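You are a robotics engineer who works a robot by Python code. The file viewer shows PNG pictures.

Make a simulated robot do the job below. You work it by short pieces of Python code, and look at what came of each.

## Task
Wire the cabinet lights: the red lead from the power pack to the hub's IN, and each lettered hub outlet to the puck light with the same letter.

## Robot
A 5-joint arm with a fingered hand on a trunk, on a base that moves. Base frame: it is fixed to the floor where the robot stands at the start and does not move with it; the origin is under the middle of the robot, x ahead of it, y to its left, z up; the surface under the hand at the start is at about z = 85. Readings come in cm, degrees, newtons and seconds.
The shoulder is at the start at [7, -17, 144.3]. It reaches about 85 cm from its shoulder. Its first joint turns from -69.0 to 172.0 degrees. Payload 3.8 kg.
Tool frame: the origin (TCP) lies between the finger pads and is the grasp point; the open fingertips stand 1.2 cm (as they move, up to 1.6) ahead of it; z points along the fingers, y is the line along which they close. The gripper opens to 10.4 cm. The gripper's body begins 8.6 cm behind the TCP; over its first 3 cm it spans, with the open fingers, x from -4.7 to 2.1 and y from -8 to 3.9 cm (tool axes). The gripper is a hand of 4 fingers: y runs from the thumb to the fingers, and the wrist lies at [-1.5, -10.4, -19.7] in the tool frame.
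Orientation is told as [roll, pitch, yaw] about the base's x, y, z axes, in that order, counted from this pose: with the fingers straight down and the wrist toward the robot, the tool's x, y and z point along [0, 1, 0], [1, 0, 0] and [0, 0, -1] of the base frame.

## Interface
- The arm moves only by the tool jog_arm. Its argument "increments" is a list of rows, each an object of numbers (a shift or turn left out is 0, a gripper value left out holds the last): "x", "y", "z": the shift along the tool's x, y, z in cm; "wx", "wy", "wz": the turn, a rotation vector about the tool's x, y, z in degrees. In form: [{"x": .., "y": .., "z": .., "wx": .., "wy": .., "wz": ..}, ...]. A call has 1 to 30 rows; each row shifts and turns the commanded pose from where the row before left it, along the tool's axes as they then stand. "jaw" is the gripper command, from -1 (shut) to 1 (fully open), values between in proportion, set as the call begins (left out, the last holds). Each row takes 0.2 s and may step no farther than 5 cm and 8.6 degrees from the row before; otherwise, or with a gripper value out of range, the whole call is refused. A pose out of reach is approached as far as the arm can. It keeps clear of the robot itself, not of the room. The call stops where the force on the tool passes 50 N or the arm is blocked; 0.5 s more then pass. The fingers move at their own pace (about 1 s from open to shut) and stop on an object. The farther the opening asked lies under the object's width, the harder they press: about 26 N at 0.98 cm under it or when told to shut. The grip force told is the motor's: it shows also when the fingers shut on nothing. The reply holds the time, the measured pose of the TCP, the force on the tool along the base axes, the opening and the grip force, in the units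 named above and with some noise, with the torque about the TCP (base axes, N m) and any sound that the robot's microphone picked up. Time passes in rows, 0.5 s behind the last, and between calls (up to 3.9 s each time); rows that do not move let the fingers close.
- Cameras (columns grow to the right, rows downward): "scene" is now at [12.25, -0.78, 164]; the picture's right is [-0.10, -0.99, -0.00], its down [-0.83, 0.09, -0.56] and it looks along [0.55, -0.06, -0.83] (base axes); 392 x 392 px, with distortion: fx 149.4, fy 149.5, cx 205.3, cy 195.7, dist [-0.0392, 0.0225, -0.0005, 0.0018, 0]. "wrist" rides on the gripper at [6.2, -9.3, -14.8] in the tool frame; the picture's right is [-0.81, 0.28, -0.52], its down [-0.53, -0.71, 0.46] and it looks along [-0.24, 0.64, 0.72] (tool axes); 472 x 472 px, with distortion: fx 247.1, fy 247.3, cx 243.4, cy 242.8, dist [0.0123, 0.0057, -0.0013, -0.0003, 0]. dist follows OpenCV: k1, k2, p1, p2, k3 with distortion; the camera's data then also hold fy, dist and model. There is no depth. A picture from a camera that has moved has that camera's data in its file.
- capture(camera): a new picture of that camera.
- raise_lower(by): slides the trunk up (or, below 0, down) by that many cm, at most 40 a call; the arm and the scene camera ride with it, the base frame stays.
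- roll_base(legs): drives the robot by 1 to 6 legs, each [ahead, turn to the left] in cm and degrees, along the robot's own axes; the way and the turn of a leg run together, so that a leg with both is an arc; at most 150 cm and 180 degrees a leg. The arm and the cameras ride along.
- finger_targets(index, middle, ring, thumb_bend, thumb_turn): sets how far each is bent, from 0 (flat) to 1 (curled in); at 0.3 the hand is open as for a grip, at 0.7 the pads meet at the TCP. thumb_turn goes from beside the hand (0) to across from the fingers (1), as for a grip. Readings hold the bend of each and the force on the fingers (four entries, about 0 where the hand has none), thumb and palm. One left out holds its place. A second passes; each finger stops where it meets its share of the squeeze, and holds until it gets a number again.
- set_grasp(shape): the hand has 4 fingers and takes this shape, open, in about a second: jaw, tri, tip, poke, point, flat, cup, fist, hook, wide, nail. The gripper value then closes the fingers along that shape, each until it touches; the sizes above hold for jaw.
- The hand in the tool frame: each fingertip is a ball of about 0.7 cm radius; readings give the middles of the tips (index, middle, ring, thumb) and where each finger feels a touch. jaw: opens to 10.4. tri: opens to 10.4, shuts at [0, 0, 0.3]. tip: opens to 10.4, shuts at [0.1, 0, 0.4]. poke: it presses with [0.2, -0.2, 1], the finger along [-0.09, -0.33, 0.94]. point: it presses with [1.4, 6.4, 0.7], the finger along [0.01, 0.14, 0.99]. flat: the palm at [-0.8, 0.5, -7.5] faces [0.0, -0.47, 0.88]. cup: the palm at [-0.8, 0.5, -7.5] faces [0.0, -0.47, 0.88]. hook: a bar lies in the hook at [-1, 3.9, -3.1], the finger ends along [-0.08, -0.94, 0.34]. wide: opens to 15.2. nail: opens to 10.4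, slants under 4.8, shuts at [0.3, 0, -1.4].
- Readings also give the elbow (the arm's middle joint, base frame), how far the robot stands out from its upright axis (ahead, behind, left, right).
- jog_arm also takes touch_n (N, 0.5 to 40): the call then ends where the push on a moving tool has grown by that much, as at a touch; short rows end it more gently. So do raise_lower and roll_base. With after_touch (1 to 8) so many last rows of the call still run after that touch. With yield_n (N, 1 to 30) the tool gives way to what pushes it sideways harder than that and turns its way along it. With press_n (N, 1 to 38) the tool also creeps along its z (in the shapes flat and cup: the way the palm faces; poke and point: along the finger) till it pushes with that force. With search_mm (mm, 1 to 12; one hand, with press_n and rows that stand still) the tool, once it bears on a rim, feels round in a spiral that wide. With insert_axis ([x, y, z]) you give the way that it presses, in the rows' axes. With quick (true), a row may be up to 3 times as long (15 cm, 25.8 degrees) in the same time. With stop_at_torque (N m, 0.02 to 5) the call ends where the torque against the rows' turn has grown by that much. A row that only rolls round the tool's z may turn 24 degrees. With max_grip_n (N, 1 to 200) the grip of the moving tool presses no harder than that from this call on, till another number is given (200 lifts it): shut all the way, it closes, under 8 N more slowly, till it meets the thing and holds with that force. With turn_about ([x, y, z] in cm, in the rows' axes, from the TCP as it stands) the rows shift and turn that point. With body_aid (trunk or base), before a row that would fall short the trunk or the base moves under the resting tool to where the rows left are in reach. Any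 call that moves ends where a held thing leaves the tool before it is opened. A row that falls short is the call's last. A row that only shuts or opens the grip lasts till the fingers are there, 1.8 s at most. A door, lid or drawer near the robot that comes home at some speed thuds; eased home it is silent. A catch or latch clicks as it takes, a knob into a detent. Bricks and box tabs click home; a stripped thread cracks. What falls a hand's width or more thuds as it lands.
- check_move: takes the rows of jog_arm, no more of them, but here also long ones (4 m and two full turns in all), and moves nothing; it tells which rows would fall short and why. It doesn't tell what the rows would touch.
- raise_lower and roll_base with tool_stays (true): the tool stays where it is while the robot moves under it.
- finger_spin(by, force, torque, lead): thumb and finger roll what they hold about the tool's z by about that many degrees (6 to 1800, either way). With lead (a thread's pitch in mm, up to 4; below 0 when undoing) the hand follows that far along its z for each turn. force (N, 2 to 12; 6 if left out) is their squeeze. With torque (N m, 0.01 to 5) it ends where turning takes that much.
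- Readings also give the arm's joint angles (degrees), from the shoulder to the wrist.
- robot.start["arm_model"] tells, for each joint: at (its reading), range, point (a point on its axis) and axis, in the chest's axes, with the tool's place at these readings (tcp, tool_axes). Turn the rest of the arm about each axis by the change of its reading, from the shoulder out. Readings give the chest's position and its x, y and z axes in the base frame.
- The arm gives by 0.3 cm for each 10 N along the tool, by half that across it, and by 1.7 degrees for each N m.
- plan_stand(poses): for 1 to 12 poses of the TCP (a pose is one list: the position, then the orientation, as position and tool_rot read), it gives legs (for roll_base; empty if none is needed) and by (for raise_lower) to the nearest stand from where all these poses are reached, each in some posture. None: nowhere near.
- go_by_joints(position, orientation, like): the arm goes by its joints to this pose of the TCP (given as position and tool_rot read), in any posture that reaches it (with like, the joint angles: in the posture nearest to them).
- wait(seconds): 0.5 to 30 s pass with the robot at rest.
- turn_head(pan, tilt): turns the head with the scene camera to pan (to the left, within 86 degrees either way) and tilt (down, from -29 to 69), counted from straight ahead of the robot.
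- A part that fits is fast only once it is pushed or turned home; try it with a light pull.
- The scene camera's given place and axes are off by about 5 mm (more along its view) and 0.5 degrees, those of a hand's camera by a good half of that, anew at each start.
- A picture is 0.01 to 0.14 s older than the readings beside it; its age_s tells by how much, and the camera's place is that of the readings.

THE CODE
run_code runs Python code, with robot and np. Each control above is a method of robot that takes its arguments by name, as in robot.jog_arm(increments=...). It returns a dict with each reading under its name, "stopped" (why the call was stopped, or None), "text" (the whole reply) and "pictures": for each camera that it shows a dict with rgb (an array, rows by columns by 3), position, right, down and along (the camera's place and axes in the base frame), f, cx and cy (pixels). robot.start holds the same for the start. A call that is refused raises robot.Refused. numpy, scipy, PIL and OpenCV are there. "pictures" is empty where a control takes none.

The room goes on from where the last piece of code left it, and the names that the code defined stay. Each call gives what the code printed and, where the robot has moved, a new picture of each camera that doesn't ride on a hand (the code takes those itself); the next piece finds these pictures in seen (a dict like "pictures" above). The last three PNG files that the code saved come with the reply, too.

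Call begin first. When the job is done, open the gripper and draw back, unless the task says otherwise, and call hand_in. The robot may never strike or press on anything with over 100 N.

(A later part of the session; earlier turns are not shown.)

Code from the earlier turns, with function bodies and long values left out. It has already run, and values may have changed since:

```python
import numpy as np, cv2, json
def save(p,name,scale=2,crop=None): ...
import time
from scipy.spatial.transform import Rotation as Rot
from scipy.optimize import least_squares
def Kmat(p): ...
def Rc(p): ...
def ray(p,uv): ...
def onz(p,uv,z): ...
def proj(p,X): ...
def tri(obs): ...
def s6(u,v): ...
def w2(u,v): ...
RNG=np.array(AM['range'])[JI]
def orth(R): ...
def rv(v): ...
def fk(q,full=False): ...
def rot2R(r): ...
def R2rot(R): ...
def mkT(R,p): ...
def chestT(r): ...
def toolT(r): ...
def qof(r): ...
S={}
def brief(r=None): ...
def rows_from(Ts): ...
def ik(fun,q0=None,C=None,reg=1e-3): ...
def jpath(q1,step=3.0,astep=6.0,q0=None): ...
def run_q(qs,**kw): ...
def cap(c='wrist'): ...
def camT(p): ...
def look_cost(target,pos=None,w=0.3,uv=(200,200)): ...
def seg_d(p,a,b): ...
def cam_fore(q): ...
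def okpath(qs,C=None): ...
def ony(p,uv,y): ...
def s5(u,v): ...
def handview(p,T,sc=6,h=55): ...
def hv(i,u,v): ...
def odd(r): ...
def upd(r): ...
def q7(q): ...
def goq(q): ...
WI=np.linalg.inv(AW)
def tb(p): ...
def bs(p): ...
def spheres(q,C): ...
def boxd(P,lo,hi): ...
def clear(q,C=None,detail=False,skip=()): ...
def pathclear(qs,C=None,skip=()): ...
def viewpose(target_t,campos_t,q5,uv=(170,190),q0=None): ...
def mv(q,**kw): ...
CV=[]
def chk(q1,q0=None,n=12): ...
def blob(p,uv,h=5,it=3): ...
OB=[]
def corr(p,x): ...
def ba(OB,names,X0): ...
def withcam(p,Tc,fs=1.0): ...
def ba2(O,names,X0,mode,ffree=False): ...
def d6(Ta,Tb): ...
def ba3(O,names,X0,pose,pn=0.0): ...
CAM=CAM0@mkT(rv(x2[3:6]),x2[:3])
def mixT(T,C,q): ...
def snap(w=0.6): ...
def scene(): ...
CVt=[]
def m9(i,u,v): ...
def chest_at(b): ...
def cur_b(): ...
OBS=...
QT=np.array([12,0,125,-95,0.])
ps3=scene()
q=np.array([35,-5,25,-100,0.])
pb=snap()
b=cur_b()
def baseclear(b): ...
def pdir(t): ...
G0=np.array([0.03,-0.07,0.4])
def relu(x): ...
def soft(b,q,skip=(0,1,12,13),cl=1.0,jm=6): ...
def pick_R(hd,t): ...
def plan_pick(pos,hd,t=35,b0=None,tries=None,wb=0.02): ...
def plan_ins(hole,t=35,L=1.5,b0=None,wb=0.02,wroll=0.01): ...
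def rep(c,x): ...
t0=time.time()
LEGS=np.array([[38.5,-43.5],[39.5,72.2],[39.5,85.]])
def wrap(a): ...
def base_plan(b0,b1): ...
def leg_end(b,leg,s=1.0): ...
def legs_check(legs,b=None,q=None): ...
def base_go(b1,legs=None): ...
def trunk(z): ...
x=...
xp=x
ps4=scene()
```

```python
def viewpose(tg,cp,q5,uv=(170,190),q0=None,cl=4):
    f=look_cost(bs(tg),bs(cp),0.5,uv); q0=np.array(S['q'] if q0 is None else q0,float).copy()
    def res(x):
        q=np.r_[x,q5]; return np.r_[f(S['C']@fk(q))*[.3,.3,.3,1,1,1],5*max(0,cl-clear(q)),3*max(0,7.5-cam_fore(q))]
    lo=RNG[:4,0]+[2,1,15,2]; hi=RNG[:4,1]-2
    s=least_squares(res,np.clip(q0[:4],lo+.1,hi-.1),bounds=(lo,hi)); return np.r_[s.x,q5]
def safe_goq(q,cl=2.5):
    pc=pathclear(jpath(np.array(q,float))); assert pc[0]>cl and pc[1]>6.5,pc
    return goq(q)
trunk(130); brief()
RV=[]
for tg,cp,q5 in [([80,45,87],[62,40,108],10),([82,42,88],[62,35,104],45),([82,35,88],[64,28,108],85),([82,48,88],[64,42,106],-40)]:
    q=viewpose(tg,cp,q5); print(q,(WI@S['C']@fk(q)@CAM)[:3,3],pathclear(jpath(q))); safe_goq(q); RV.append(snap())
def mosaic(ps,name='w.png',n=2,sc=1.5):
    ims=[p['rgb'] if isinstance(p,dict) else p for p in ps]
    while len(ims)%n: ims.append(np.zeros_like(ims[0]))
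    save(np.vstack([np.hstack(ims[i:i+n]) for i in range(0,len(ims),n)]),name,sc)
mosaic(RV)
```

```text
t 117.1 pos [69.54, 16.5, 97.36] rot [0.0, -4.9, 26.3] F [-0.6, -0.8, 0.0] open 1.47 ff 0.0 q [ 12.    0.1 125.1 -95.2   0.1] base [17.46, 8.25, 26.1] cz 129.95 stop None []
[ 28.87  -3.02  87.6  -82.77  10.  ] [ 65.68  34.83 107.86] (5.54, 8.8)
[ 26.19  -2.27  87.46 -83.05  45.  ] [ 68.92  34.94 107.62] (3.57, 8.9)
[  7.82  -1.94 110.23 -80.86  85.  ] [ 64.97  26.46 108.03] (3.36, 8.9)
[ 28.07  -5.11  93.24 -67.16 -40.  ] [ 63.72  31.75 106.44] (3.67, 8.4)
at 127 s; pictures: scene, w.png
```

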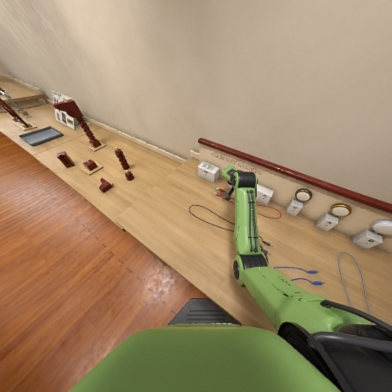

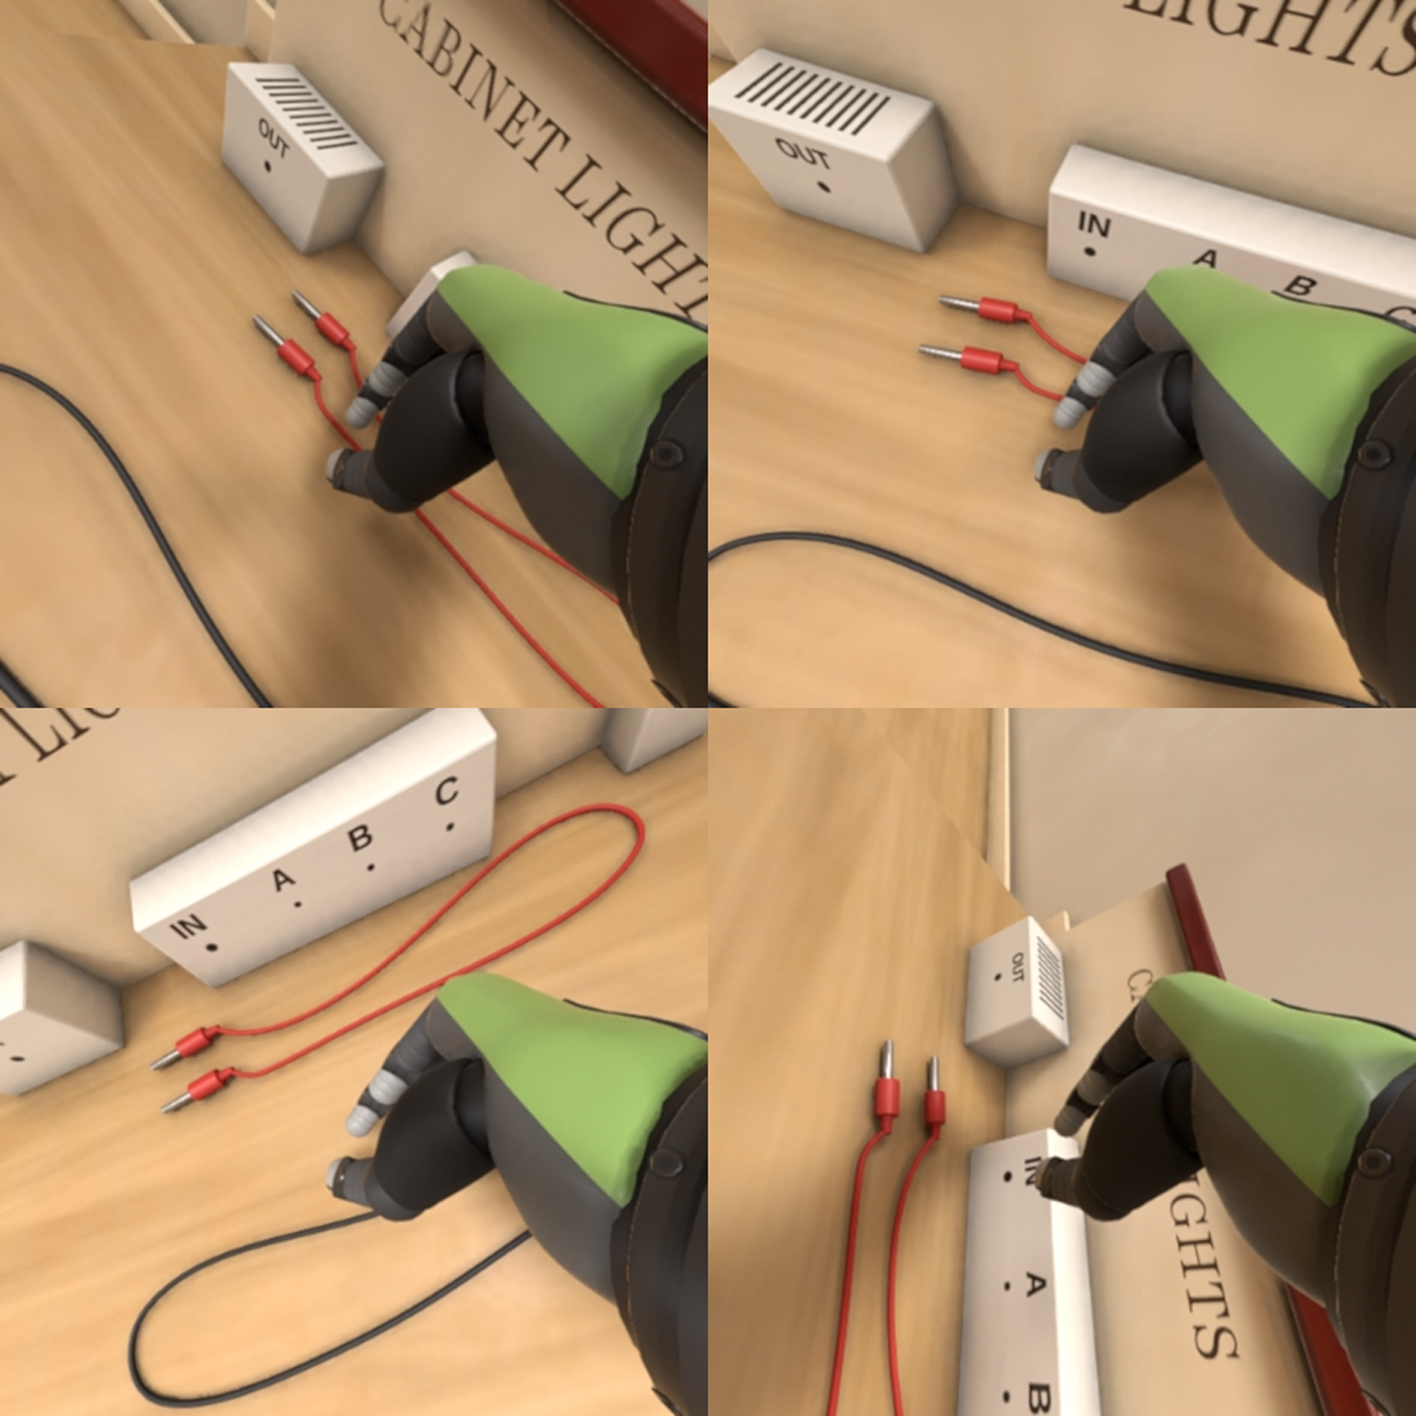

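```python
def mo(ps,u,v,n=2,sc=1.5):
    u=(u+.5)/sc-.5; v=(v+.5)/sc-.5; i=int(u//472)+n*int(v//472); return ps[i],np.array([u%472,v%472])
HOLE={}
OBt=[(CVt[[id(c) for c in CV].index(id(p))],n,uv) for p,n,uv in OB]
for n,l in dict(OUT=[(268,167),(824,186),(17,1058),(997,977)],IN=[(1089,251),(211,947),(1007,1176)],hA=[(297,904),(1007,1286)],hB=[(371,867),(1006,1396)],hC=[(450,827)]).items():
    for a in l:
        p,uv=mo(RV,*a); OBt.append((p,n,blob(p,uv,6)))
for n in ['OUT','IN','hA','hB','hC','lC','lA','lB']:
    X,e=tri([(p,uv) for p,m,uv in OBt if m==n]); HOLE[n]=X; print(n,X,np.array(e).ravel())
for n,l in dict(pack_tr=[(331,178),(889,160),(1003,944)][:2],pack_br=[(304,251),(925,252),(1007,1068)],pack_tl=[(229,63),(1031,916)],hub_tl=[(1051,191),(136,927),(1050,1130)],hub_bl=[(1049,277),(214,987),(972,1150)],rail=[(1177,866)],
  r2tip=[(254,316),(919,349),(162,1110),(888,1041)],r2front=[(283,346),(963,357),(191,1091),(887,1080)],r2back=[(305,367),(1001,362),(218,1078),(887,1115)],r2end=[(316,377),(1016,367),(234,1072),(887,1132)],
  r1tip=[(294,293),(940,300),(151,1067),(934,1057)],r1front=[(321,319),(981,307),(180,1049),(935,1093)],r1back=[(342,339),(1016,312),(206,1036),(936,1123)]).items():
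    if len(l)>1: X,e=tri([mo(RV,*a) for a in l]); print(n,X,np.array(e).ravel())
def crop(p,X,h=30,sc=8,lines=(),pts=()):
    c=np.round(proj(p,X) if len(X)==3 else X).astype(int); x0,y0=c[0]-h,c[1]-h
    im=cv2.copyMakeBorder(p['rgb'],300,300,300,300,cv2.BORDER_CONSTANT)[y0+300:y0+300+2*h,x0+300:x0+300+2*h]
    im=cv2.resize(np.ascontiguousarray(im),None,fx=sc,fy=sc,interpolation=cv2.INTER_CUBIC)
    f=lambda Y:np.round(((np.atleast_2d(proj(p,Y))-[x0,y0]+.5)*sc-.5)*16).astype(np.int32)
    for L in lines: cv2.polylines(im,[f(L)],False,(0,255,0),1,cv2.LINE_AA,4)
    for P in pts: cv2.circle(im,tuple(f(P)[0].tolist()),32,(0,255,255),-1,cv2.LINE_AA,4)
    return im
def circ(c,ax,r,n=24):
    ax=np.array(ax,float); a=np.cross(ax,[0,0,1.]) if abs(ax[2])<.9 else np.cross(ax,[1,0,0.]); a/=np.linalg.norm(a); b=np.cross(ax,a); t=np.linspace(0,2*np.pi,n+1)
    return np.array(c)+r*(np.outer(np.cos(t),a)+np.outer(np.sin(t),b))
mosaic([crop(p,[77,43,85.6],45,7) for p in RV],'w.png',2,1)
mosaic([crop(RV[1],HOLE['IN'],12,16,[circ(HOLE['IN'],[1,0,0],.3)]),crop(RV[2],HOLE['IN'],12,16,[circ(HOLE['IN'],[1,0,0],.3)]),crop(RV[2],HOLE['hA'],12,16,[circ(HOLE['hA'],[1,0,0],.2)]),crop(RV[1],HOLE['OUT'],12,16,[circ(HOLE['OUT'],[1,0,0],.3)])],'s.png',4,1)
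```

```text
OUT [84.64 55.95 88.87] [ 0.1  0.   0.4  0.2 -0.1 -0.2 -0.1 -0.4]
IN [86.01 37.73 88.97] [ 0.3  0.3 -0.1 -0.4 -0.2 -0.4]
hA [85.94 30.68 88.95] [ 0.1  0.6  0.3 -0.1 -0.8 -0.3]
hB [85.87 25.17 88.99] [-0.   0.4  0.3  0.4  0.3 -0.  -0.9 -0.4]
hC [85.84 19.69 88.98] [-0.2  0.2  0.2  0.3  0.   0.5]
lC [86.81  4.73 88.99] [-0.4  0.   0.1 -0.2 -0.1 -0.   0.2  0.   0.2  0.2 -0.2 -0.   0.   0.2]
lA [ 86.73 -10.26  89.04] [-0.3  0.2  0.1 -0.2 -0.1 -0.   0.1  0.   0.   0.  -0.  -0.2  0.2  0.  -0.1 -0.  -0.1  0.2]
lB [ 86.65 -25.22  89.08] [-0.  -0.1  0.  -0.1  0.2  0.1  0.1  0.1 -0.1 -0.2  0.2 -0.  -0.  -0.1 -0.1  0. ]
pack_tr [84.7  49.79 92.65] [-0. -0.  0.  0.]
pack_br [76.48 41.96 96.17] [ 17.3   4.8   5.9   9.   -2.1 -17.8]
pack_tl [84.32 61.02 93.04] [ 0.6  0.2 -0.2 -0.4]
hub_tl [86.13 40.46 92.74] [ 1.2 -1.  -0.3  0.5 -0.7 -0.3]
hub_bl [85.9  40.37 85.4 ] [ 0.7 -0.5 -0.5  0.1 -0.8 -0.1]
r2tip [77.09 46.19 85.73] [ 0.1  0.5  0.3 -0.5 -0.1  0.1 -0.  -0.5]
r2front [77.31 43.17 86.07] [ 0.4 -0.5  0.4  0.2  0.6  0.7  0.5 -0.4]
r2back [77.8  41.03 85.77] [ 1.4  0.5 -1.5  0.9  0.3 -1.  -0.4 -1. ]
r2end [78.1  40.06 85.36] [ 0.9  1.4 -0.7 -0.2 -1.1 -1.6 -2.  -0.9]
r1tip [80.78 46.47 86.05] [ 0.   0.1  0.3 -0.2  0.   0.2 -0.  -0.2]
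r1front [81.18 43.65 86.08] [ 0.2 -0.2  0.5  0.2  0.3 -0.   0.  -0.7]
r1back [81.69 41.49 85.8 ] [ 0.6  0.3 -0.9  0.9 -0.3 -1.3 -0.6 -0.5]
at 127 s; pictures: w.png, s.png
```

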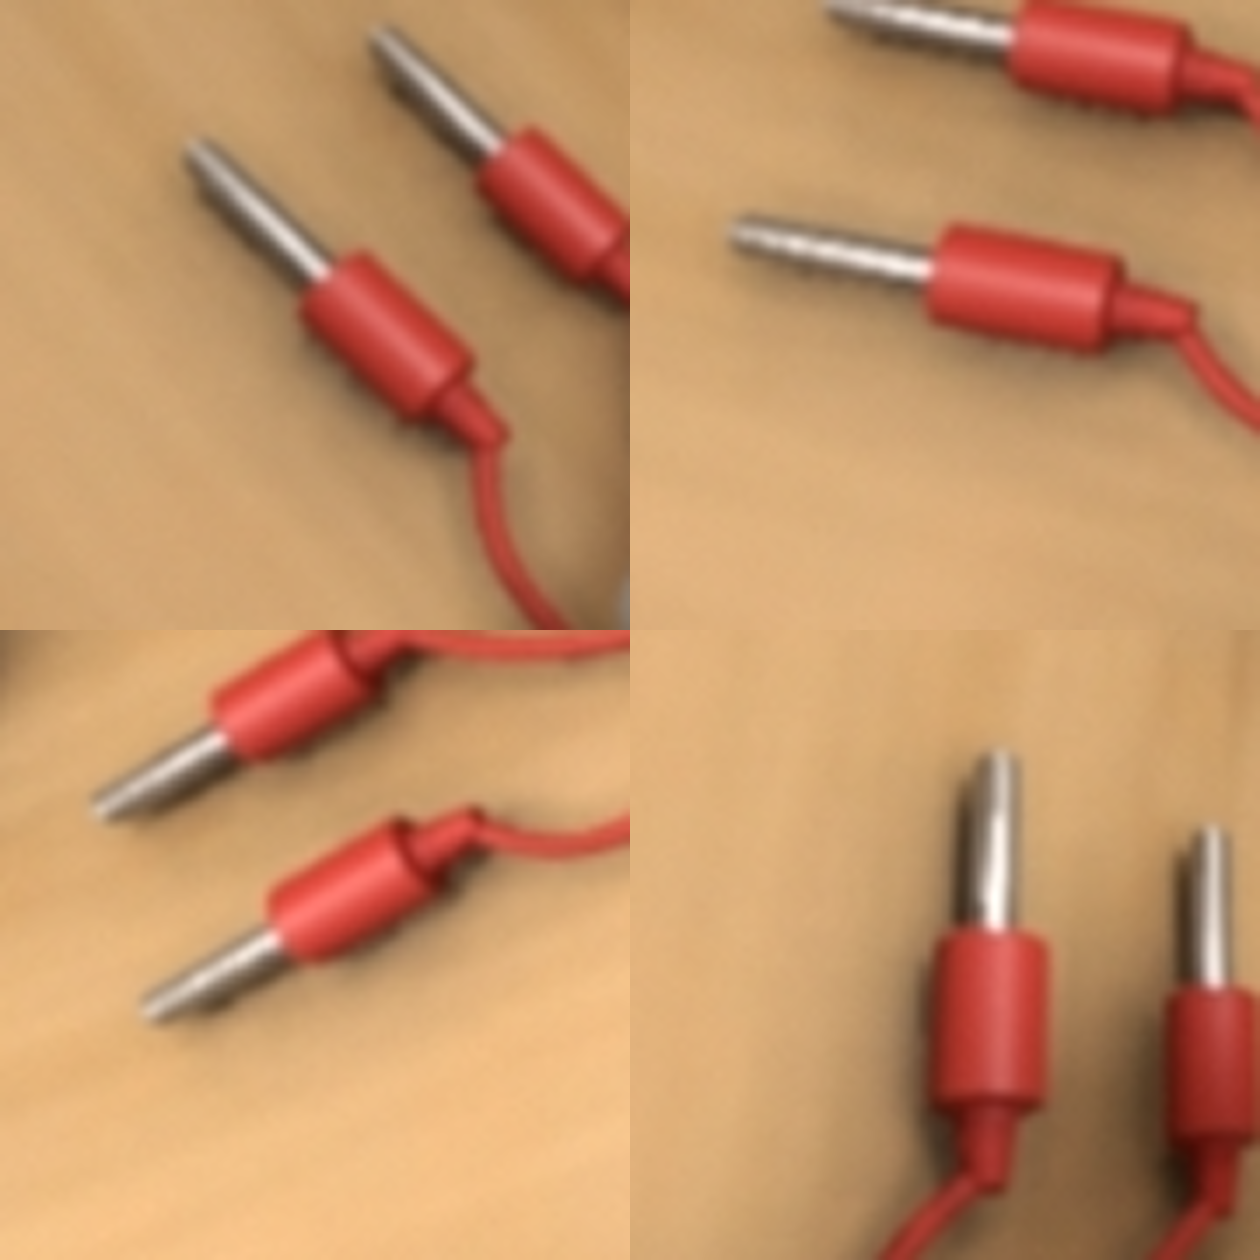

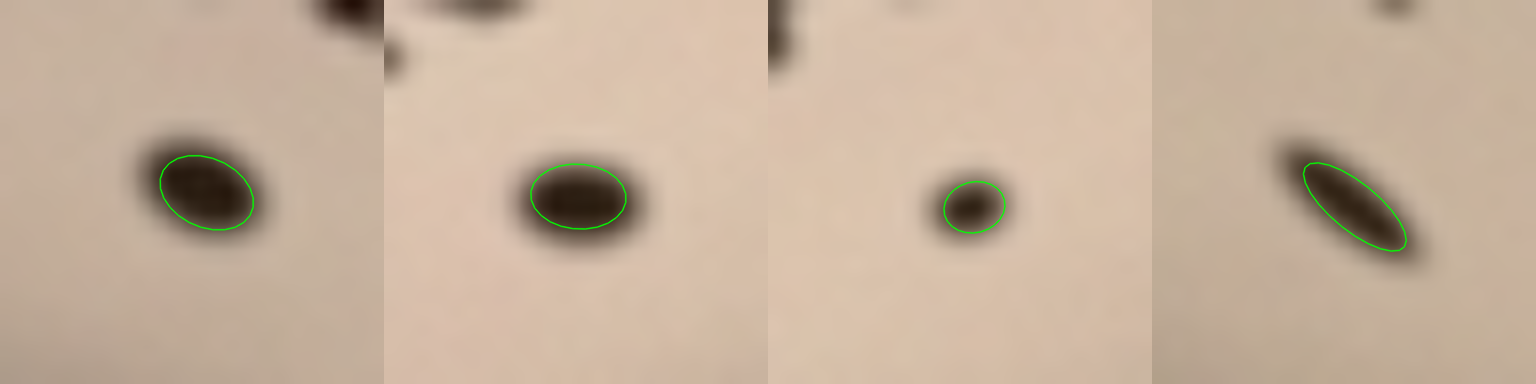

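```python
OBS.update(hub=([85.8,16.5,85],[90,40.8,93.1]),pack=([84.5,49.8,85],[90,62,93.1]))
def hull(p,c0,r0,c1,r1):
    d=np.array(c1)-c0; d/=np.linalg.norm(d)
    uv=proj(p,np.vstack([circ(c0,d,r0,20)[:-1],circ(c1,d,r1,20)[:-1]]))
    return uv[cv2.convexHull(uv.astype(np.float32),returnPoints=False)[:,0]]
def sdist(H,XY):
    E=np.roll(H,-1,0)-H; n=np.c_[E[:,1],-E[:,0]]; n/=np.linalg.norm(n,axis=1)[:,None]+1e-9
    if ((H.mean(0)-H)*n).sum()>0: n=-n
    return (XY@n.T-(H*n).sum(1)).max(1)
def colmap(p,col):
    I=p['rgb'].astype(float)+8; R,G,B=I[...,0],I[...,1],I[...,2]
    if col=='red': return np.clip(((R-G)/R-0.25)/0.42,0,1)
    if col=='blue': return np.clip(((B-R)/(B+R)+0.25)/0.6,0,1)
    if col=='grey': return np.clip(((B-R)/(B+R)+0.26)/0.22,0,1)
    if col=='black': return np.clip((170-R)/100,0,1)
def hd2(h,e=0): return np.array([np.cos(np.radians(h))*np.cos(np.radians(e)),np.sin(np.radians(h))*np.cos(np.radians(e)),np.sin(np.radians(e))])
def fitplug(ps,col,c,h,Lb,r,free=False,z=None):
    c=np.array(c,float); data=[]
    for p in ps:
        d=hd2(h); H=hull(p,c+d*Lb/2,r,c-d*Lb/2,r); lo=np.clip(H.min(0).astype(int)-6,0,471); hi=np.clip(H.max(0).astype(int)+7,0,472)
        yy,xx=np.mgrid[lo[1]:hi[1],lo[0]:hi[0]]; XY=np.c_[xx.ravel(),yy.ravel()]; k=sdist(H,XY)<5; XY=XY[k]
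        data.append((p,XY,colmap(p,col)[XY[:,1],XY[:,0]]))
    def res(x):
        d=hd2(x[3]); out=[]
        for p,XY,m in data:
            b=x[:3]-d*x[4]/2; sd=np.minimum(sdist(hull(p,x[:3]+d*x[4]/2,x[5],b,x[5]),XY),sdist(hull(p,b,x[5]*.55,b-d,x[5]*.38),XY))
            out.append(1/(1+np.exp(np.clip(sd/0.55,-30,30)))-m)
        w=0.01 if free else 300
        return np.r_[np.concatenate(out),w*(x[2]-c[2]),w*(x[4]-Lb),w*(x[5]-r)]
    s=least_squares(res,np.r_[c,h,Lb,r],diff_step=None,x_scale=[.1,.1,.1,2,.1,.05],loss='soft_l1',f_scale=0.3); return s.x
def plug_over(p,c,d,Lb,r,Lp,rp,h=45,sc=7,extra=()):
    c=np.array(c,float); f=c+d*Lb/2
    im=crop(p,c+d*Lp/2,h,sc,extra); c0=np.round(proj(p,c+d*Lp/2)).astype(int)-h
    for H in (hull(p,f,r,c-d*Lb/2,r),hull(p,f,rp,f+d*Lp,rp)):
        cv2.polylines(im,[np.round(((H-c0+.5)*sc-.5)*16).astype(np.int32)],True,(0,255,0),1,cv2.LINE_AA,4)
    return im
x2_=fitplug(RV,'red',[77.5,42,85.7],98,2.3,.7,True); x1_=fitplug(RV,'red',[81.4,42.5,85.7],98,2.3,.7,True); print(x2_,x1_)
mosaic([plug_over(p,x2_[:3],hd2(x2_[3]),x2_[4],x2_[5],3.0,.3175) for p in RV],'w.png',2,1)
```

```text
[77.67 42.1  85.68 96.98  2.29  0.71] [81.58 42.64 85.66 96.55  2.29  0.72]
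at 127 s; pictures: w.png
```

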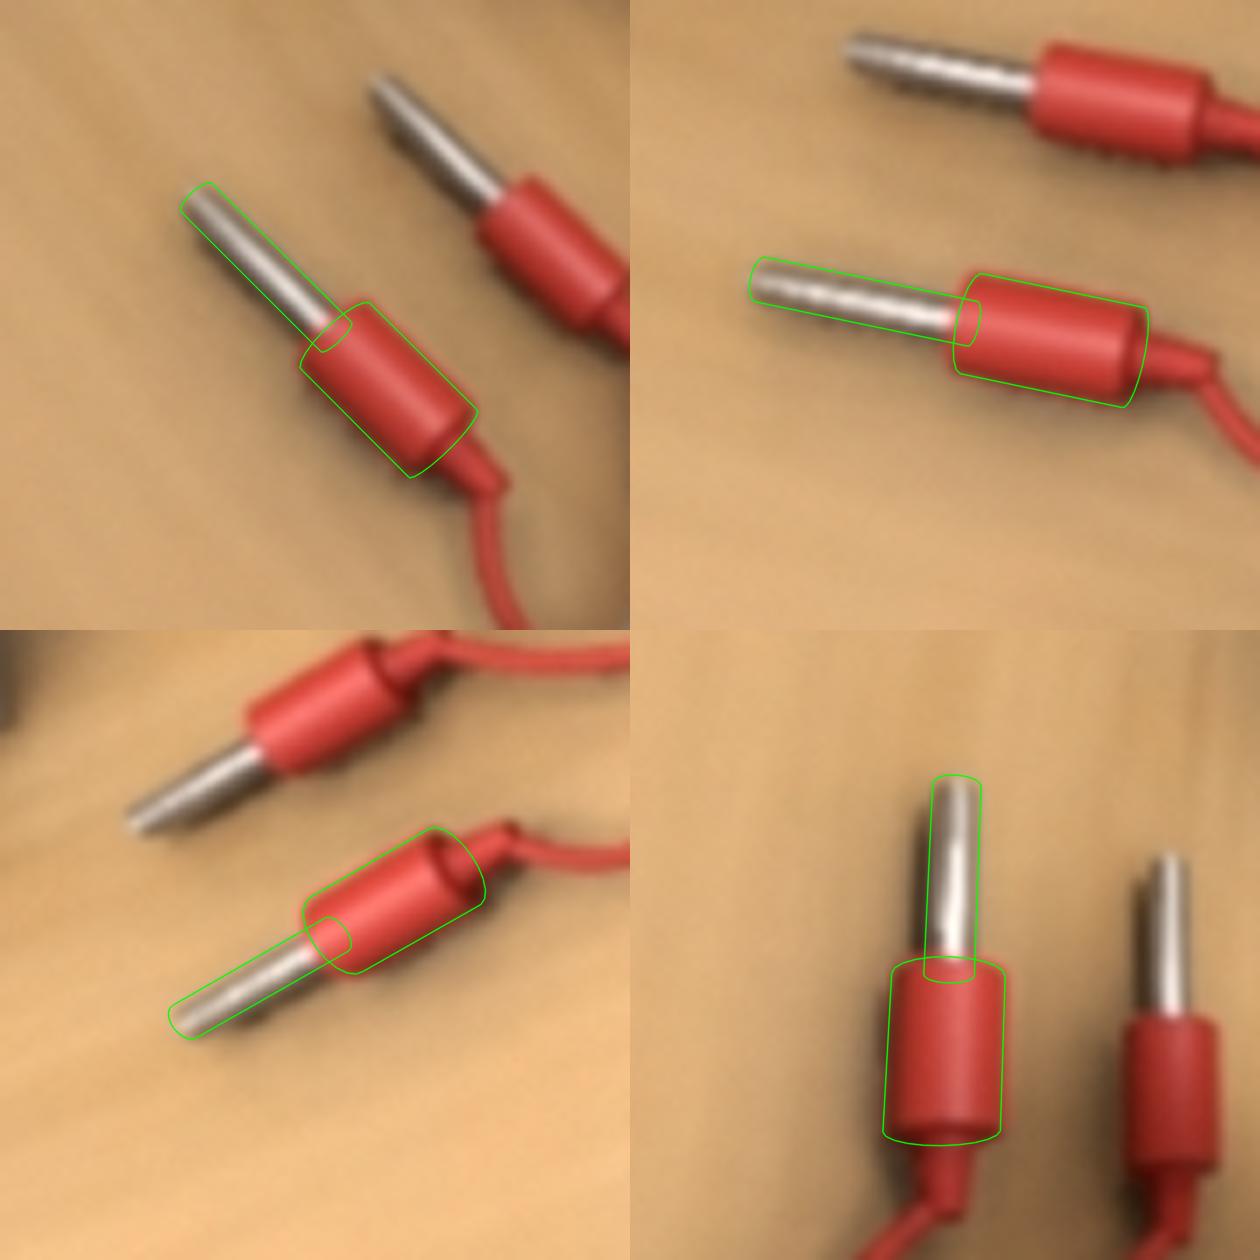

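```python
RED=dict(Lb=2.3,r=.7,Lp=3.0,rp=.3175,col='red')
def Tnow(): return WI@mixT(S['T'],S['C'],S['q'])
def solve_pick(pos,hd,t=40,free=(3,),b0=None,q0=None,wt=0.15,wroll=1.0):
    b0=cur_b() if b0 is None else np.array(b0,float); free=list(free); q0=S['q'] if q0 is None else q0; d=hd2(hd)
    def full(x):
        b=b0.copy(); b[free]=x[5:]; return b
    def res(x):
        b=full(x); T=WI@chest_at(b)@fk(x[:5]); pl=T[:3,:3].T@d
        return np.r_[10*((T@np.r_[G0,1])[:3]-pos),57*pl[1],wroll*57*T[2,1],wt*(np.degrees(np.arctan2(pl[2],pl[0]))-t),soft(b,x[:5],cl=.6),0.01*(b-b0)]
    s=least_squares(res,np.r_[q0,b0[free]]); b=full(s.x); T=WI@chest_at(b)@fk(s.x[:5]); pl=T[:3,:3].T@d
    print('cost %.2f'%s.cost,'b',b,'q',s.x[:5],'poserr',(T@np.r_[G0,1])[:3]-pos,'yaw %.1f roll %.1f t %.1f'%(57*pl[1],57*T[2,1],np.degrees(np.arctan2(pl[2],pl[0]))),'base',np.round(baseclear(b),1),{k:v for k,v in clear(s.x[:5],chest_at(b),True,skip=(0,1,12,13)).items() if v[0]<2.5},'cam %.1f'%cam_fore(s.x[:5]))
    return b,s.x[:5]
P2=x2_[:3].copy(); H2=x2_[3]
b,q=solve_pick(P2,H2,q0=xp[4:])
b,q=solve_pick(P2,H2,q0=xp[4:],free=(2,3))
b,q=solve_pick(P2,H2,q0=xp[4:],free=(0,1,2,3))
b1,q1=solve_pick(x1_[:3],x1_[3],q0=xp[4:],free=(0,1,2,3))
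```

```text
cost 1.10 b [ 16.21  10.15  33.98 124.  ] q [ 30.    -4.89  78.23 -61.97  38.21] poserr [-0.  0.  0.] yaw -0.2 roll 0.1 t 30.3 base [22.6  9. ] {'table': (1.78, 8)} cam 8.9
cost 0.94 b [ 16.21  10.15  32.38 124.  ] q [ 30.5   -6.59  76.84 -60.89  37.12] poserr [-0.  0.  0.] yaw -0.2 roll 0.1 t 31.0 base [22.6  9.4] {'table': (1.72, 8)} cam 8.9
cost 0.01 b [ 14.97  -4.04  39.15 127.89] q [ 48.15  -6.5   32.43 -28.67  48.76] poserr [-0.  0.  0.] yaw -0.0 roll 0.0 t 39.9 base [10.4  9. ] {'table': (0.96, 8)} cam 8.9
cost 14.41 b [ 12.1   18.27  38.52 128.88] q [ 33.81   8.64  65.3  -58.61  35.69] poserr [-0.09 -0.    0.05] yaw -0.7 roll 1.5 t 16.1 base [25. 12.] {'board': (1.83, 7), 'hub': (-0.16, 5)} cam 8.9
at 127 s; pictures: none, as the robot has not moved
```

```python
def soft(b,q,skip=(0,1,12,13),cl=1.0,jm=6):
    C=chest_at(b); leg,col=baseclear(b); P,R=spheres(q,C)
    need=np.r_[np.full(16,cl),np.full(5,2.0),np.full(6,5.)]; pen=[]
    for n,(lo,hi) in OBS.items():
        d=boxd(P,lo,hi)-R-need
        for i in skip: d[i]=9
        pen.append(relu(-d.min()))
    return np.r_[3*np.array(pen),2*relu(3-leg),2*relu(7-col),2*relu(b[0]-23),2*relu(7.5-cam_fore(q)),np.maximum(0,RNG[:,0]+[jm,3,jm+15,jm,jm]-q),np.maximum(0,q-RNG[:,1]+jm),2*relu(b[3]-147),2*relu(123-b[3])]
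for t in (31,36,40,44):
    print(t,end=' '); rep(*plan_ins(HOLE['OUT'],t=t,L=1.2,b0=[5,60,5,125]))
rep(*plan_ins(HOLE['IN'],t=40,L=1.2,b0=[5,60,5,125]))
b,q=solve_pick(P2,H2,q0=xp[4:],free=(0,1,2,3))
```

```text
31 cost 0.15 b [  2.63  61.12   8.29 123.  ] q [ 63.63   1.82  27.   -66.25 117.2 ] roll -44 base [ 3.  29.4] {'table': (2.44, 1), 'rail': (1.92, 20), 'pack': (0.95, 1)}
36 cost 0.11 b [  1.88  64.03   6.1  123.  ] q [ 62.83   1.69  27.   -61.8  118.84] roll -45 base [ 3.  30.7] {'table': (2.21, 8), 'pack': (1.07, 1)}
40 cost 0.12 b [  1.27  67.63   4.76 123.03] q [ 62.06   2.89  27.16 -58.39 119.37] roll -44 base [ 3.  31.7] {'table': (1.97, 8), 'pack': (1.17, 1)}
44 cost 0.12 b [  1.55  65.75   5.52 124.92] q [ 56.61   2.09  32.96 -55.89 124.71] roll -48 base [ 3.  31.2] {'table': (1.58, 8), 'pack': (1.27, 1)}
cost 0.10 b [  3.94  57.45   0.4  123.  ] q [ 62.36   4.44  27.   -58.35 112.69] roll -40 base [ 3.  30.3] {'table': (2.28, 8), 'hub': (1.1, 1)}
cost 0.01 b [ 16.93  -2.06  39.35 128.5 ] q [ 39.03  -6.5   48.6  -35.75  47.88] poserr [-0.  0.  0.] yaw -0.0 roll 0.0 t 39.9 base [11.2  7. ] {'table': (0.96, 8)} cam 8.9
at 127 s; pictures: none, as the robot has not moved
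```

```python
safe_goq(np.array([15,0,118,-85,0.])); trunk(138)
base_go(b[:3])
b,qg=solve_pick(P2,H2,q0=q)
safe_goq(qg); trunk(b[3]+4)
upd(robot.jog_arm(increments=[{}],jaw=-0.55,max_grip_n=200)); brief(); print(S['r']['fingertips'])
p=snap(); xf=fitplug([p],'red',P2,H2,2.3,.7); print(xf,(p['T']@np.r_[G0,1])[:3])
tips=p['tips']@p['T'][:3,:3].T+p['T'][:3,3]
mosaic([p['rgb'].repeat(2,0).repeat(2,1)[:630,:630]*0+cv2.resize(p['rgb'],(630,630)),plug_over(p,P2,hd2(H2),2.3,.7,3,.3175,extra=[circ(x,p['along'],.72) for x in tips[[0,3]]])],'w.png',2,1)
```

```text
legs [[0.0, 58.2], [-12.3, 0.0], [0.0, -52.8]] clear [11.22 -0.38  9.94]
Traceback (most recent call last):
  File "code36", line 3, in <module>
    base_go(b[:3])
    ~~~~~~~^^^^^^^
  File "code30", line 25, in base_go
    assert m[0]>1.5 and m[1]>6 and m[2]>3,'too close'
           ^^^^^^^^^^^^^^^^^^^^^^^^^^^^^^
AssertionError: too close
at 130 s; pictures: scene
```

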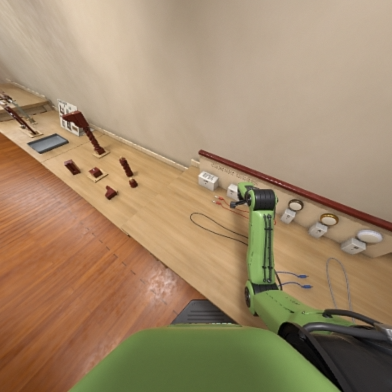

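```python
def base_ok(b,legs):
    m=np.array([99.,99]); umin=99
    for leg in legs:
        for s in np.linspace(0,1,9):
            bb=leg_end(b,leg,s); m=np.minimum(m,baseclear(bb)); umin=min(umin,bb[0])
        b=bb
    return m[0]>2 and m[1]>6.2 and umin>-22
def base_plan(b0,b1,wturn=1.0):
    best=None; b1=np.array(b1,float)
    for a in range(-36,13,4):
        for c in range(-8,37,4):
            s=b0[:2]+a*hd2(b0[2])[:2]; e=b1[:2]-c*hd2(b1[2])[:2]; d=e-s; L=np.linalg.norm(d); an=np.degrees(np.arctan2(d[1],d[0]))
            for sg,h in ((1,an),(-1,wrap(an+180))):
                if L<0.6: h=b0[2]
                if abs(h)>115: continue
                legs=[[a,0],[0,wrap(h-b0[2])],[sg*L*(L>=0.6),0],[0,wrap(b1[2]-h)],[c,0]]
                cost=wturn*(abs(legs[1][1])+abs(legs[3][1]))+1.2*(abs(a)+abs(c)+L)+5*((a!=0)+(c!=0))
                if (best is None or cost<best[0]) and base_ok(b0,legs): best=(cost,legs)
    return best[1]
base_go(b[:3])
b,qg=solve_pick(P2,H2,q0=q)
safe_goq(qg); trunk(b[3]+4)
upd(robot.jog_arm(increments=[{}],jaw=-0.55,max_grip_n=200)); brief(); print(S['r']['fingertips'])
def hover_view(p,c,h,D,name='w.png'):
    tips=p['tips']@p['T'][:3,:3].T+p['T'][:3,3]
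    mosaic([cv2.resize(p['rgb'],(630,630)),plug_over(p,c,hd2(h),D['Lb'],D['r'],D['Lp'],D['rp'],extra=[circ(x,p['along'],.72) for x in tips[[0,3]]])],name,2,1)
p=snap(); xf=fitplug([p],'red',P2,H2,2.3,.7); print(xf,(p['T']@np.r_[G0,1])[:3])
hover_view(p,P2,H2,RED)
```

```text
legs [[-4.0, 0.0], [0.0, 28.8], [-25.6, 0.0], [0.0, -23.5], [20.0, 0.0]] clear [10.22  6.38  9.94]
b [ 16.92  -1.66  39.7  137.78] None
cost 0.02 b [ 16.92  -1.66  39.7  127.13] q [ 37.79  -6.08  53.86 -39.93  47.88] poserr [-0.  0.  0.] yaw -0.0 roll 0.0 t 39.6 base [11.6  6.9] {'table': (0.98, 8)} cam 8.9
Traceback (most recent call last):
  File "code37", line 23, in <module>
    safe_goq(qg); trunk(b[3]+4)
    ~~~~~~~~^^^^
  File "code31", line 9, in safe_goq
    pc=pathclear(jpath(np.array(q,float))); assert pc[0]>cl and pc[1]>6.5,pc
                                                   ^^^^^^^^^^^^^^^^^^^^^^
AssertionError: (2.25, 8.9)
at 137 s; pictures: scene
```

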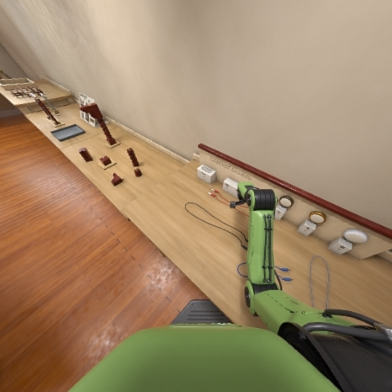

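```python
for dz in (10,7,4,2,0):
    bb=b.copy(); bb[3]+=dz; print(dz,{k:v for k,v in clear(qg,chest_at(bb),True).items() if v[0]<5})
def hover_view(p,c,h,D,name='w.png'):
    tips=p['tips']@p['T'][:3,:3].T+p['T'][:3,3]
    mosaic([cv2.resize(p['rgb'],(630,630)),plug_over(p,c,hd2(h),D['Lb'],D['r'],D['Lp'],D['rp'],extra=[circ(x,p['along'],.72) for x in tips[[0,3]]])],name,2,1)
trunk(b[3]+4.5); print(pathclear(jpath(qg)))
safe_goq(qg,2.2)
upd(robot.jog_arm(increments=[{}],jaw=-0.55,max_grip_n=200)); brief(); print(S['r']['fingertips'])
p=snap(); xf=fitplug([p],'red',P2,H2,2.3,.7); print(xf,(p['T']@np.r_[G0,1])[:3])
hover_view(p,P2,H2,RED)
```

```text
10 {'rail': (2.64, 7)}
7 {'rail': (4.27, 16), 'hub': (3.81, 5)}
4 {'table': (3.98, 0), 'hub': (3.29, 11)}
2 {'table': (1.98, 0), 'hub': (2.88, 7)}
0 {'table': (-0.02, 0), 'hub': (2.81, 7)}
(3.57, 8.9)
t 141.4 pos [82.4, 31.0, 90.84] rot [39.4, 0.1, -0.6] F [0.1, 0.5, -0.1] open 2.31 ff 0.0 q [ 37.6  -6.1  54.3 -40.3  47.8] base [16.39, -3.76, 32.0] cz 131.9 stop None []
[[-0.01, 1.81, 0.45], [-0.9, -0.36, -4.7], [-2.47, -0.64, -5.47], [0.0, -1.95, 0.37]]
[78.32 38.62 85.68 96.16  2.3   0.7 ] [77.44 41.87 90.5 ]
at 142 s; pictures: scene, w.png
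```

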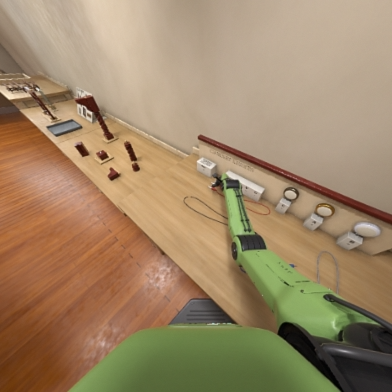

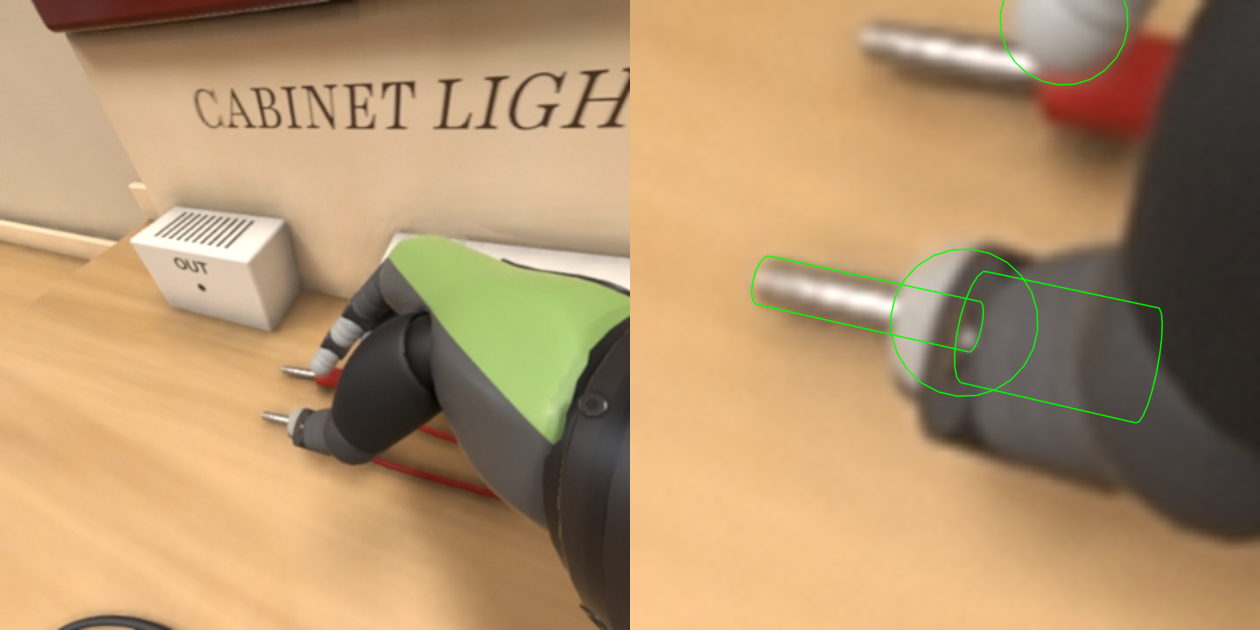

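```python
def ikt(pt,pos,ax,dirn,q0=None,E=None):
    # tool point pt to pos, tool vector ax along dirn (table frame)
    E=np.eye(4) if E is None else E; dirn=np.array(dirn,float)
    def f(T):
        T=E@WI@T; return np.r_[(T@np.r_[pt,1])[:3]-pos,20*(T[:3,:3]@ax-dirn)]
    return ik(f,q0,reg=1e-4)
def fine(pt,pos,ax,dirn,step=1.0,T=None,skip=(0,1,12,13),cl=0.3,**kw):
    T=Tnow() if T is None else T; E=T@np.linalg.inv(WI@S['C']@fk(S['q'])); p0=(T@np.r_[pt,1])[:3]; d0=T[:3,:3]@ax; pos=np.array(pos,float); dirn=np.array(dirn,float)
    n=max(1,int(np.ceil(max(np.linalg.norm(pos-p0)/step,np.degrees(np.arccos(np.clip(d0@dirn,-1,1)))/4))))
    qs=[S['q']]
    for s in np.linspace(0,1,n+1)[1:]:
        d=d0+(dirn-d0)*s; q,e=ikt(pt,p0+(pos-p0)*s,ax,d/np.linalg.norm(d),qs[-1],E); assert e<0.03,('ik',e,q)
        qs+=jpath(q,q0=qs[-1],step=4,astep=7)[1:]
    pc=pathclear(qs,skip=skip); assert pc[0]>cl and pc[1]>6.5,pc
    r=run_q(qs,**kw); T=Tnow(); print('fine err',(T@np.r_[pt,1])[:3]-pos,'ang %.2f'%np.degrees(np.arccos(np.clip((T[:3,:3]@ax)@dirn,-1,1))),'F',tb(r['ft_force']),'cz',r['chest position'][2])
    return r
EY=np.array([0,1.,0])
def ydir(h): return np.cross(hd2(h),[0,0,1.])
trunk(b[3]+1.8)
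fine(G0,P2+[0,0,1.8],EY,ydir(H2))
fine(G0,P2+[0,0,0.35],EY,ydir(H2),step=.4,touch_n=3)
p=snap(); print(p['F'],S['r']['finger forces'],(p['T']@np.r_[G0,1])[:3]-P2,p['T'][:3,:3].T@hd2(H2))
hover_view(p,P2,H2,RED)
```

```text
Traceback (most recent call last):
  File "code39", line 20, in <module>
    trunk(b[3]+1.8)
    ~~~~~^^^^^^^^^^
  File "code30", line 28, in trunk
    dz=z-cur_b()[3]; b=cur_b(); b[3]=z; assert clear(S['q'],chest_at(b))>2,'too low'
                                               ^^^^^^^^^^^^^^^^^^^^^^^^^^^
AssertionError: too low
at 142 s; pictures: none, as the robot has not moved
```

```python
def trunk(z,cl=2):
    dz=z-cur_b()[3]; b=cur_b(); b[3]=z; assert dz>0 or clear(S['q'],chest_at(b))>cl,'too low'
    if abs(dz)>0.15: upd(robot.raise_lower(by=float(dz)))
trunk(b[3]+1.8,1.2)
fine(G0,P2+[0,0,1.8],EY,ydir(H2))
fine(G0,P2+[0,0,0.35],EY,ydir(H2),step=.4,touch_n=3)
p=snap(); print(p['F'],S['r']['finger forces'],(p['T']@np.r_[G0,1])[:3]-P2,p['T'][:3,:3].T@hd2(H2))
hover_view(p,P2,H2,RED)
```

```text
fine err [ 0.03 -0.12 -0.07] ang 0.14 F [-0.03  1.    0.1 ] cz 128.68
fine err [ 0.    0.14 -0.06] ang 0.25 F [-0.62  0.12  0.1 ] cz 128.68
[-0.05, 0.16, 0.18] [0.0, 0.0, 0.0, 0.1, 0.1, 0.0] [0.04 0.16 0.37] [0.77 0.   0.64]
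at 145 s; pictures: scene, w.png
```

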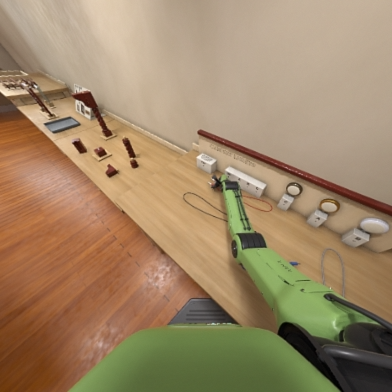

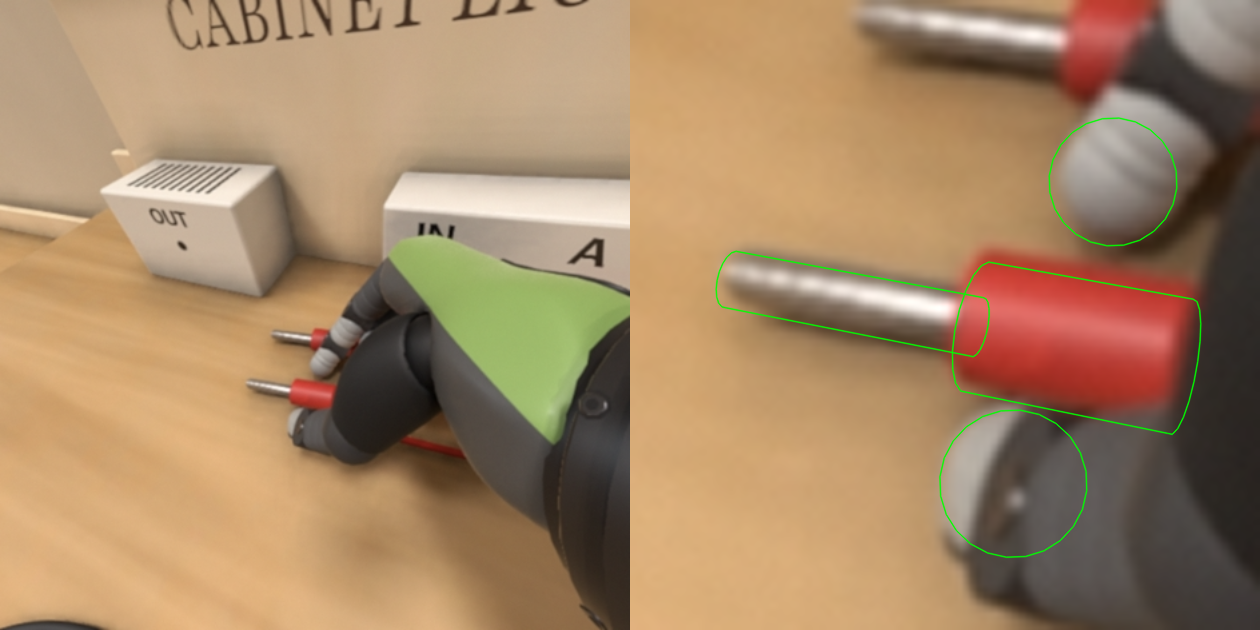

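```python
def shift(d,step=0.5,**kw):
    # straight shift (table frame) that keeps the tool's y direction
    T=Tnow(); return fine(G0,(T@np.r_[G0,1])[:3]+d,EY,T[:3,1],step=step,T=T,**kw)
def gpos(): return (Tnow()@np.r_[G0,1])[:3]
r=shift(np.array([0,-.1,-.7]),step=.07,touch_n=2,cl=-.2); print(gpos()-P2,r['stopped'],r['finger forces'])
p=snap(); print(p['F'],gpos()-P2,S['r']['finger forces'],S['r']['fingertips'])
```

```text
>> touch: [-, -, -, [-0.51, -2.07, 1.28]]
  >> stopped in row 5: the force on the tool changed by as much as was asked; the commanded pose now lies on the row's line, as far along as the tool got
STOPPED stopped in row 5: the force on the tool changed by as much as was asked; the commanded pose now lies on the row's line, as far along as the tool got
fine err [-0.02  0.07  0.63] ang 0.03 F [0.26 0.34 1.  ] cz 128.68
[0.01 0.13 0.29] stopped in row 5: the force on the tool changed by as much as was asked; the commanded pose now lies on the row's line, as far along as the tool got [0.0, 0.0, 0.1, 0.0, 1.4, 0.0]
  >> touch: [-, -, -, [-0.54, -2.12, 1.25]]
[0.73, -0.27, 1.51] [0.01 0.14 0.29] [0.2, 0.1, 0.0, 0.1, 1.7, 0.1] [[-0.01, 1.81, 0.45], [-0.9, -0.36, -4.7], [-2.47, -0.64, -5.47], [0.0, -1.91, 0.27]]
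at 147 s; pictures: scene
```

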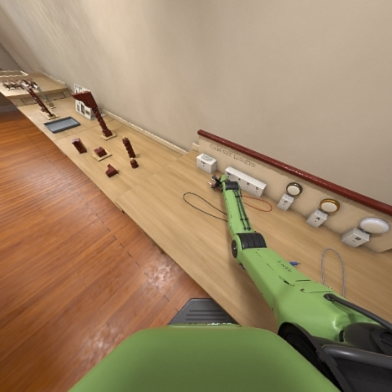

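```python
r=upd(robot.jog_arm(increments=[{},{},{}],jaw=-1,max_grip_n=7)); brief(); print(r['finger forces'],r['fingertips'],r['bend'])
p=snap(); print(p['F'],gpos()-P2,S['r']['finger forces'],S['r']['fingertips'],S['r']['opening'])
hover_view(p,P2,H2,RED)
```

```text
>> touch: [[-0.06, 0.71, 0.38], -, -, [0.02, -0.83, 0.55]]
t 148.9 pos [82.72, 31.27, 86.16] rot [39.7, -0.2, -0.6] F [-0.4, 0.6, 1.1] open 1.04 ff 3.2 q [ 38.7  -6.1  49.5 -36.1  47.8] base [16.39, -3.76, 32.0] cz 128.68 stop None []
[3.1, 0.1, 0.0, 0.0, 3.4, 0.0] [[0.17, 1.21, 0.44], [-0.84, -0.32, -5.22], [-2.46, -0.55, -6.11], [0.02, -1.34, 0.29]] [0.65, 0.97, 0.99, 0.66, 1.0]
  >> touch: [[-0.03, 0.65, 0.4], -, -, [-0.02, -0.79, 0.5]]
[-0.58, 0.45, 0.9] [0.05 0.1  0.27] [3.0, 0.1, 0.0, 0.1, 3.6, 0.0] [[0.17, 1.21, 0.44], [-0.84, -0.32, -5.22], [-2.46, -0.55, -6.11], [0.02, -1.34, 0.29]] 1.05
at 150 s; pictures: scene, w.png
```

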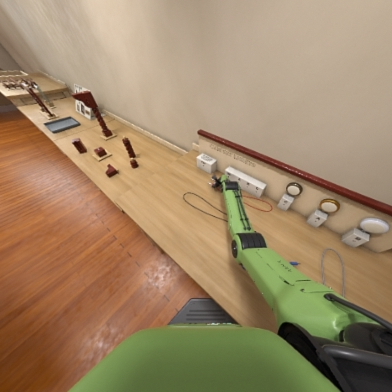

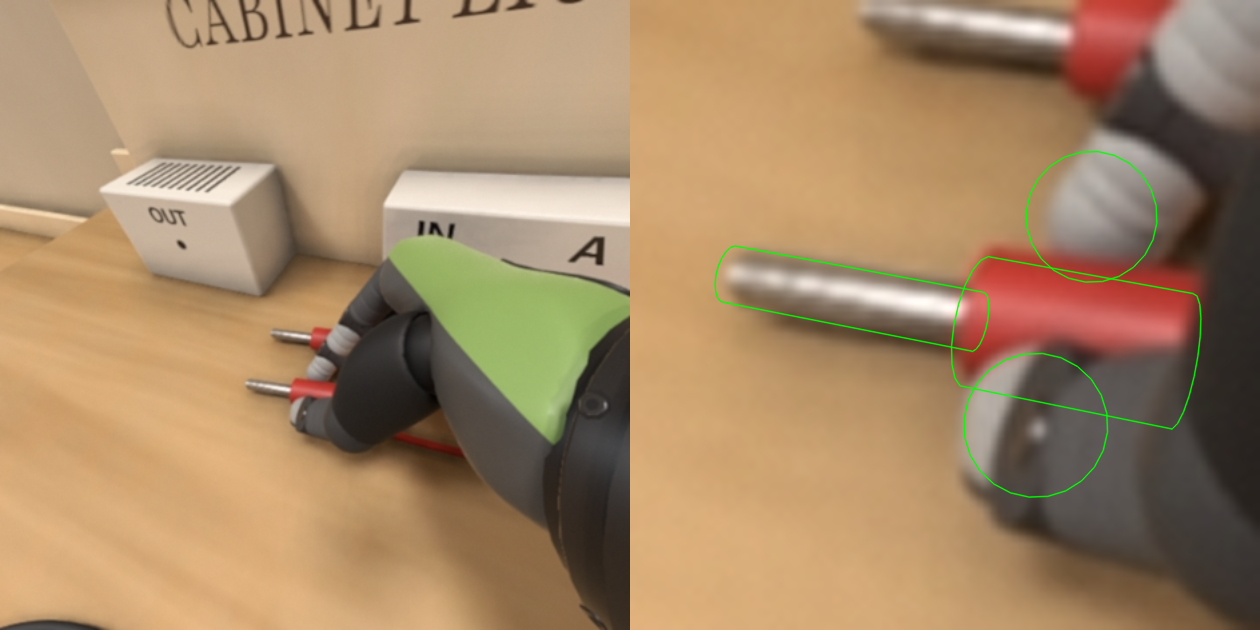

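```python
r=upd(robot.jog_arm(increments=[{},{},{},{}],jaw=-1,max_grip_n=200)); brief(); print(r['finger forces'],r['fingertips'],r['bend'])
pg=snap(); print(pg['F'],gpos()-P2,S['r']['finger forces'],S['r']['fingertips'],S['r']['opening'])
shift(np.array([0,0,3.]),step=.6,cl=-.2)
pl=snap(); print(pl['F'],S['r']['finger forces'],S['r']['fingertips'],S['r']['opening'])
mosaic([crop(x,(215,295),40,8) for x in (pg,pl)],'w.png',2,1)
```

```text
>> touch: [[0.13, 0.74, 0.4], -, -, [-0.02, -0.73, 0.34]]
t 150.4 pos [82.73, 31.25, 86.16] rot [39.7, -0.2, -0.6] F [0.1, -0.2, 1.3] open 1.06 ff 11.9 q [ 38.7  -6.1  49.5 -36.1  47.8] base [16.39, -3.76, 32.0] cz 128.68 stop None []
[11.0, 0.0, 0.0, 0.0, 10.9, 0.0] [[0.11, 1.15, 0.42], [-0.78, -0.3, -5.82], [-2.46, -0.37, -6.47], [0.11, -1.25, 0.35]] [0.66, 1.0, 1.0, 0.66, 1.0]
  >> touch: [[0.04, 0.68, 0.43], -, -, [-0.05, -0.7, 0.4]]
[-0.04, 0.01, 0.91] [0.05 0.1  0.26] [10.8, 0.0, 0.0, 0.0, 10.9, 0.0] [[0.11, 1.15, 0.42], [-0.7, -0.21, -5.82], [-2.51, -0.36, -6.63], [0.11, -1.25, 0.35]] 1.06
  >> touch: [[-0.02, 0.58, 0.37], -, -, [-0.01, -0.69, 0.42]]
fine err [-0.05  0.   -0.08] ang 0.24 F [ 0.27  0.24 -1.5 ] cz 128.68
  >> touch: [[-0.06, 0.75, 0.38], -, -, [0.06, -0.72, 0.43]]
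[-0.04, -0.09, -0.02] [10.1, 0.1, 0.0, 0.0, 10.1, 0.1] [[0.11, 1.15, 0.42], [-0.8, -0.19, -5.92], [-2.51, -0.36, -6.63], [0.11, -1.25, 0.35]] 0.96
at 153 s; pictures: scene, w.png
```

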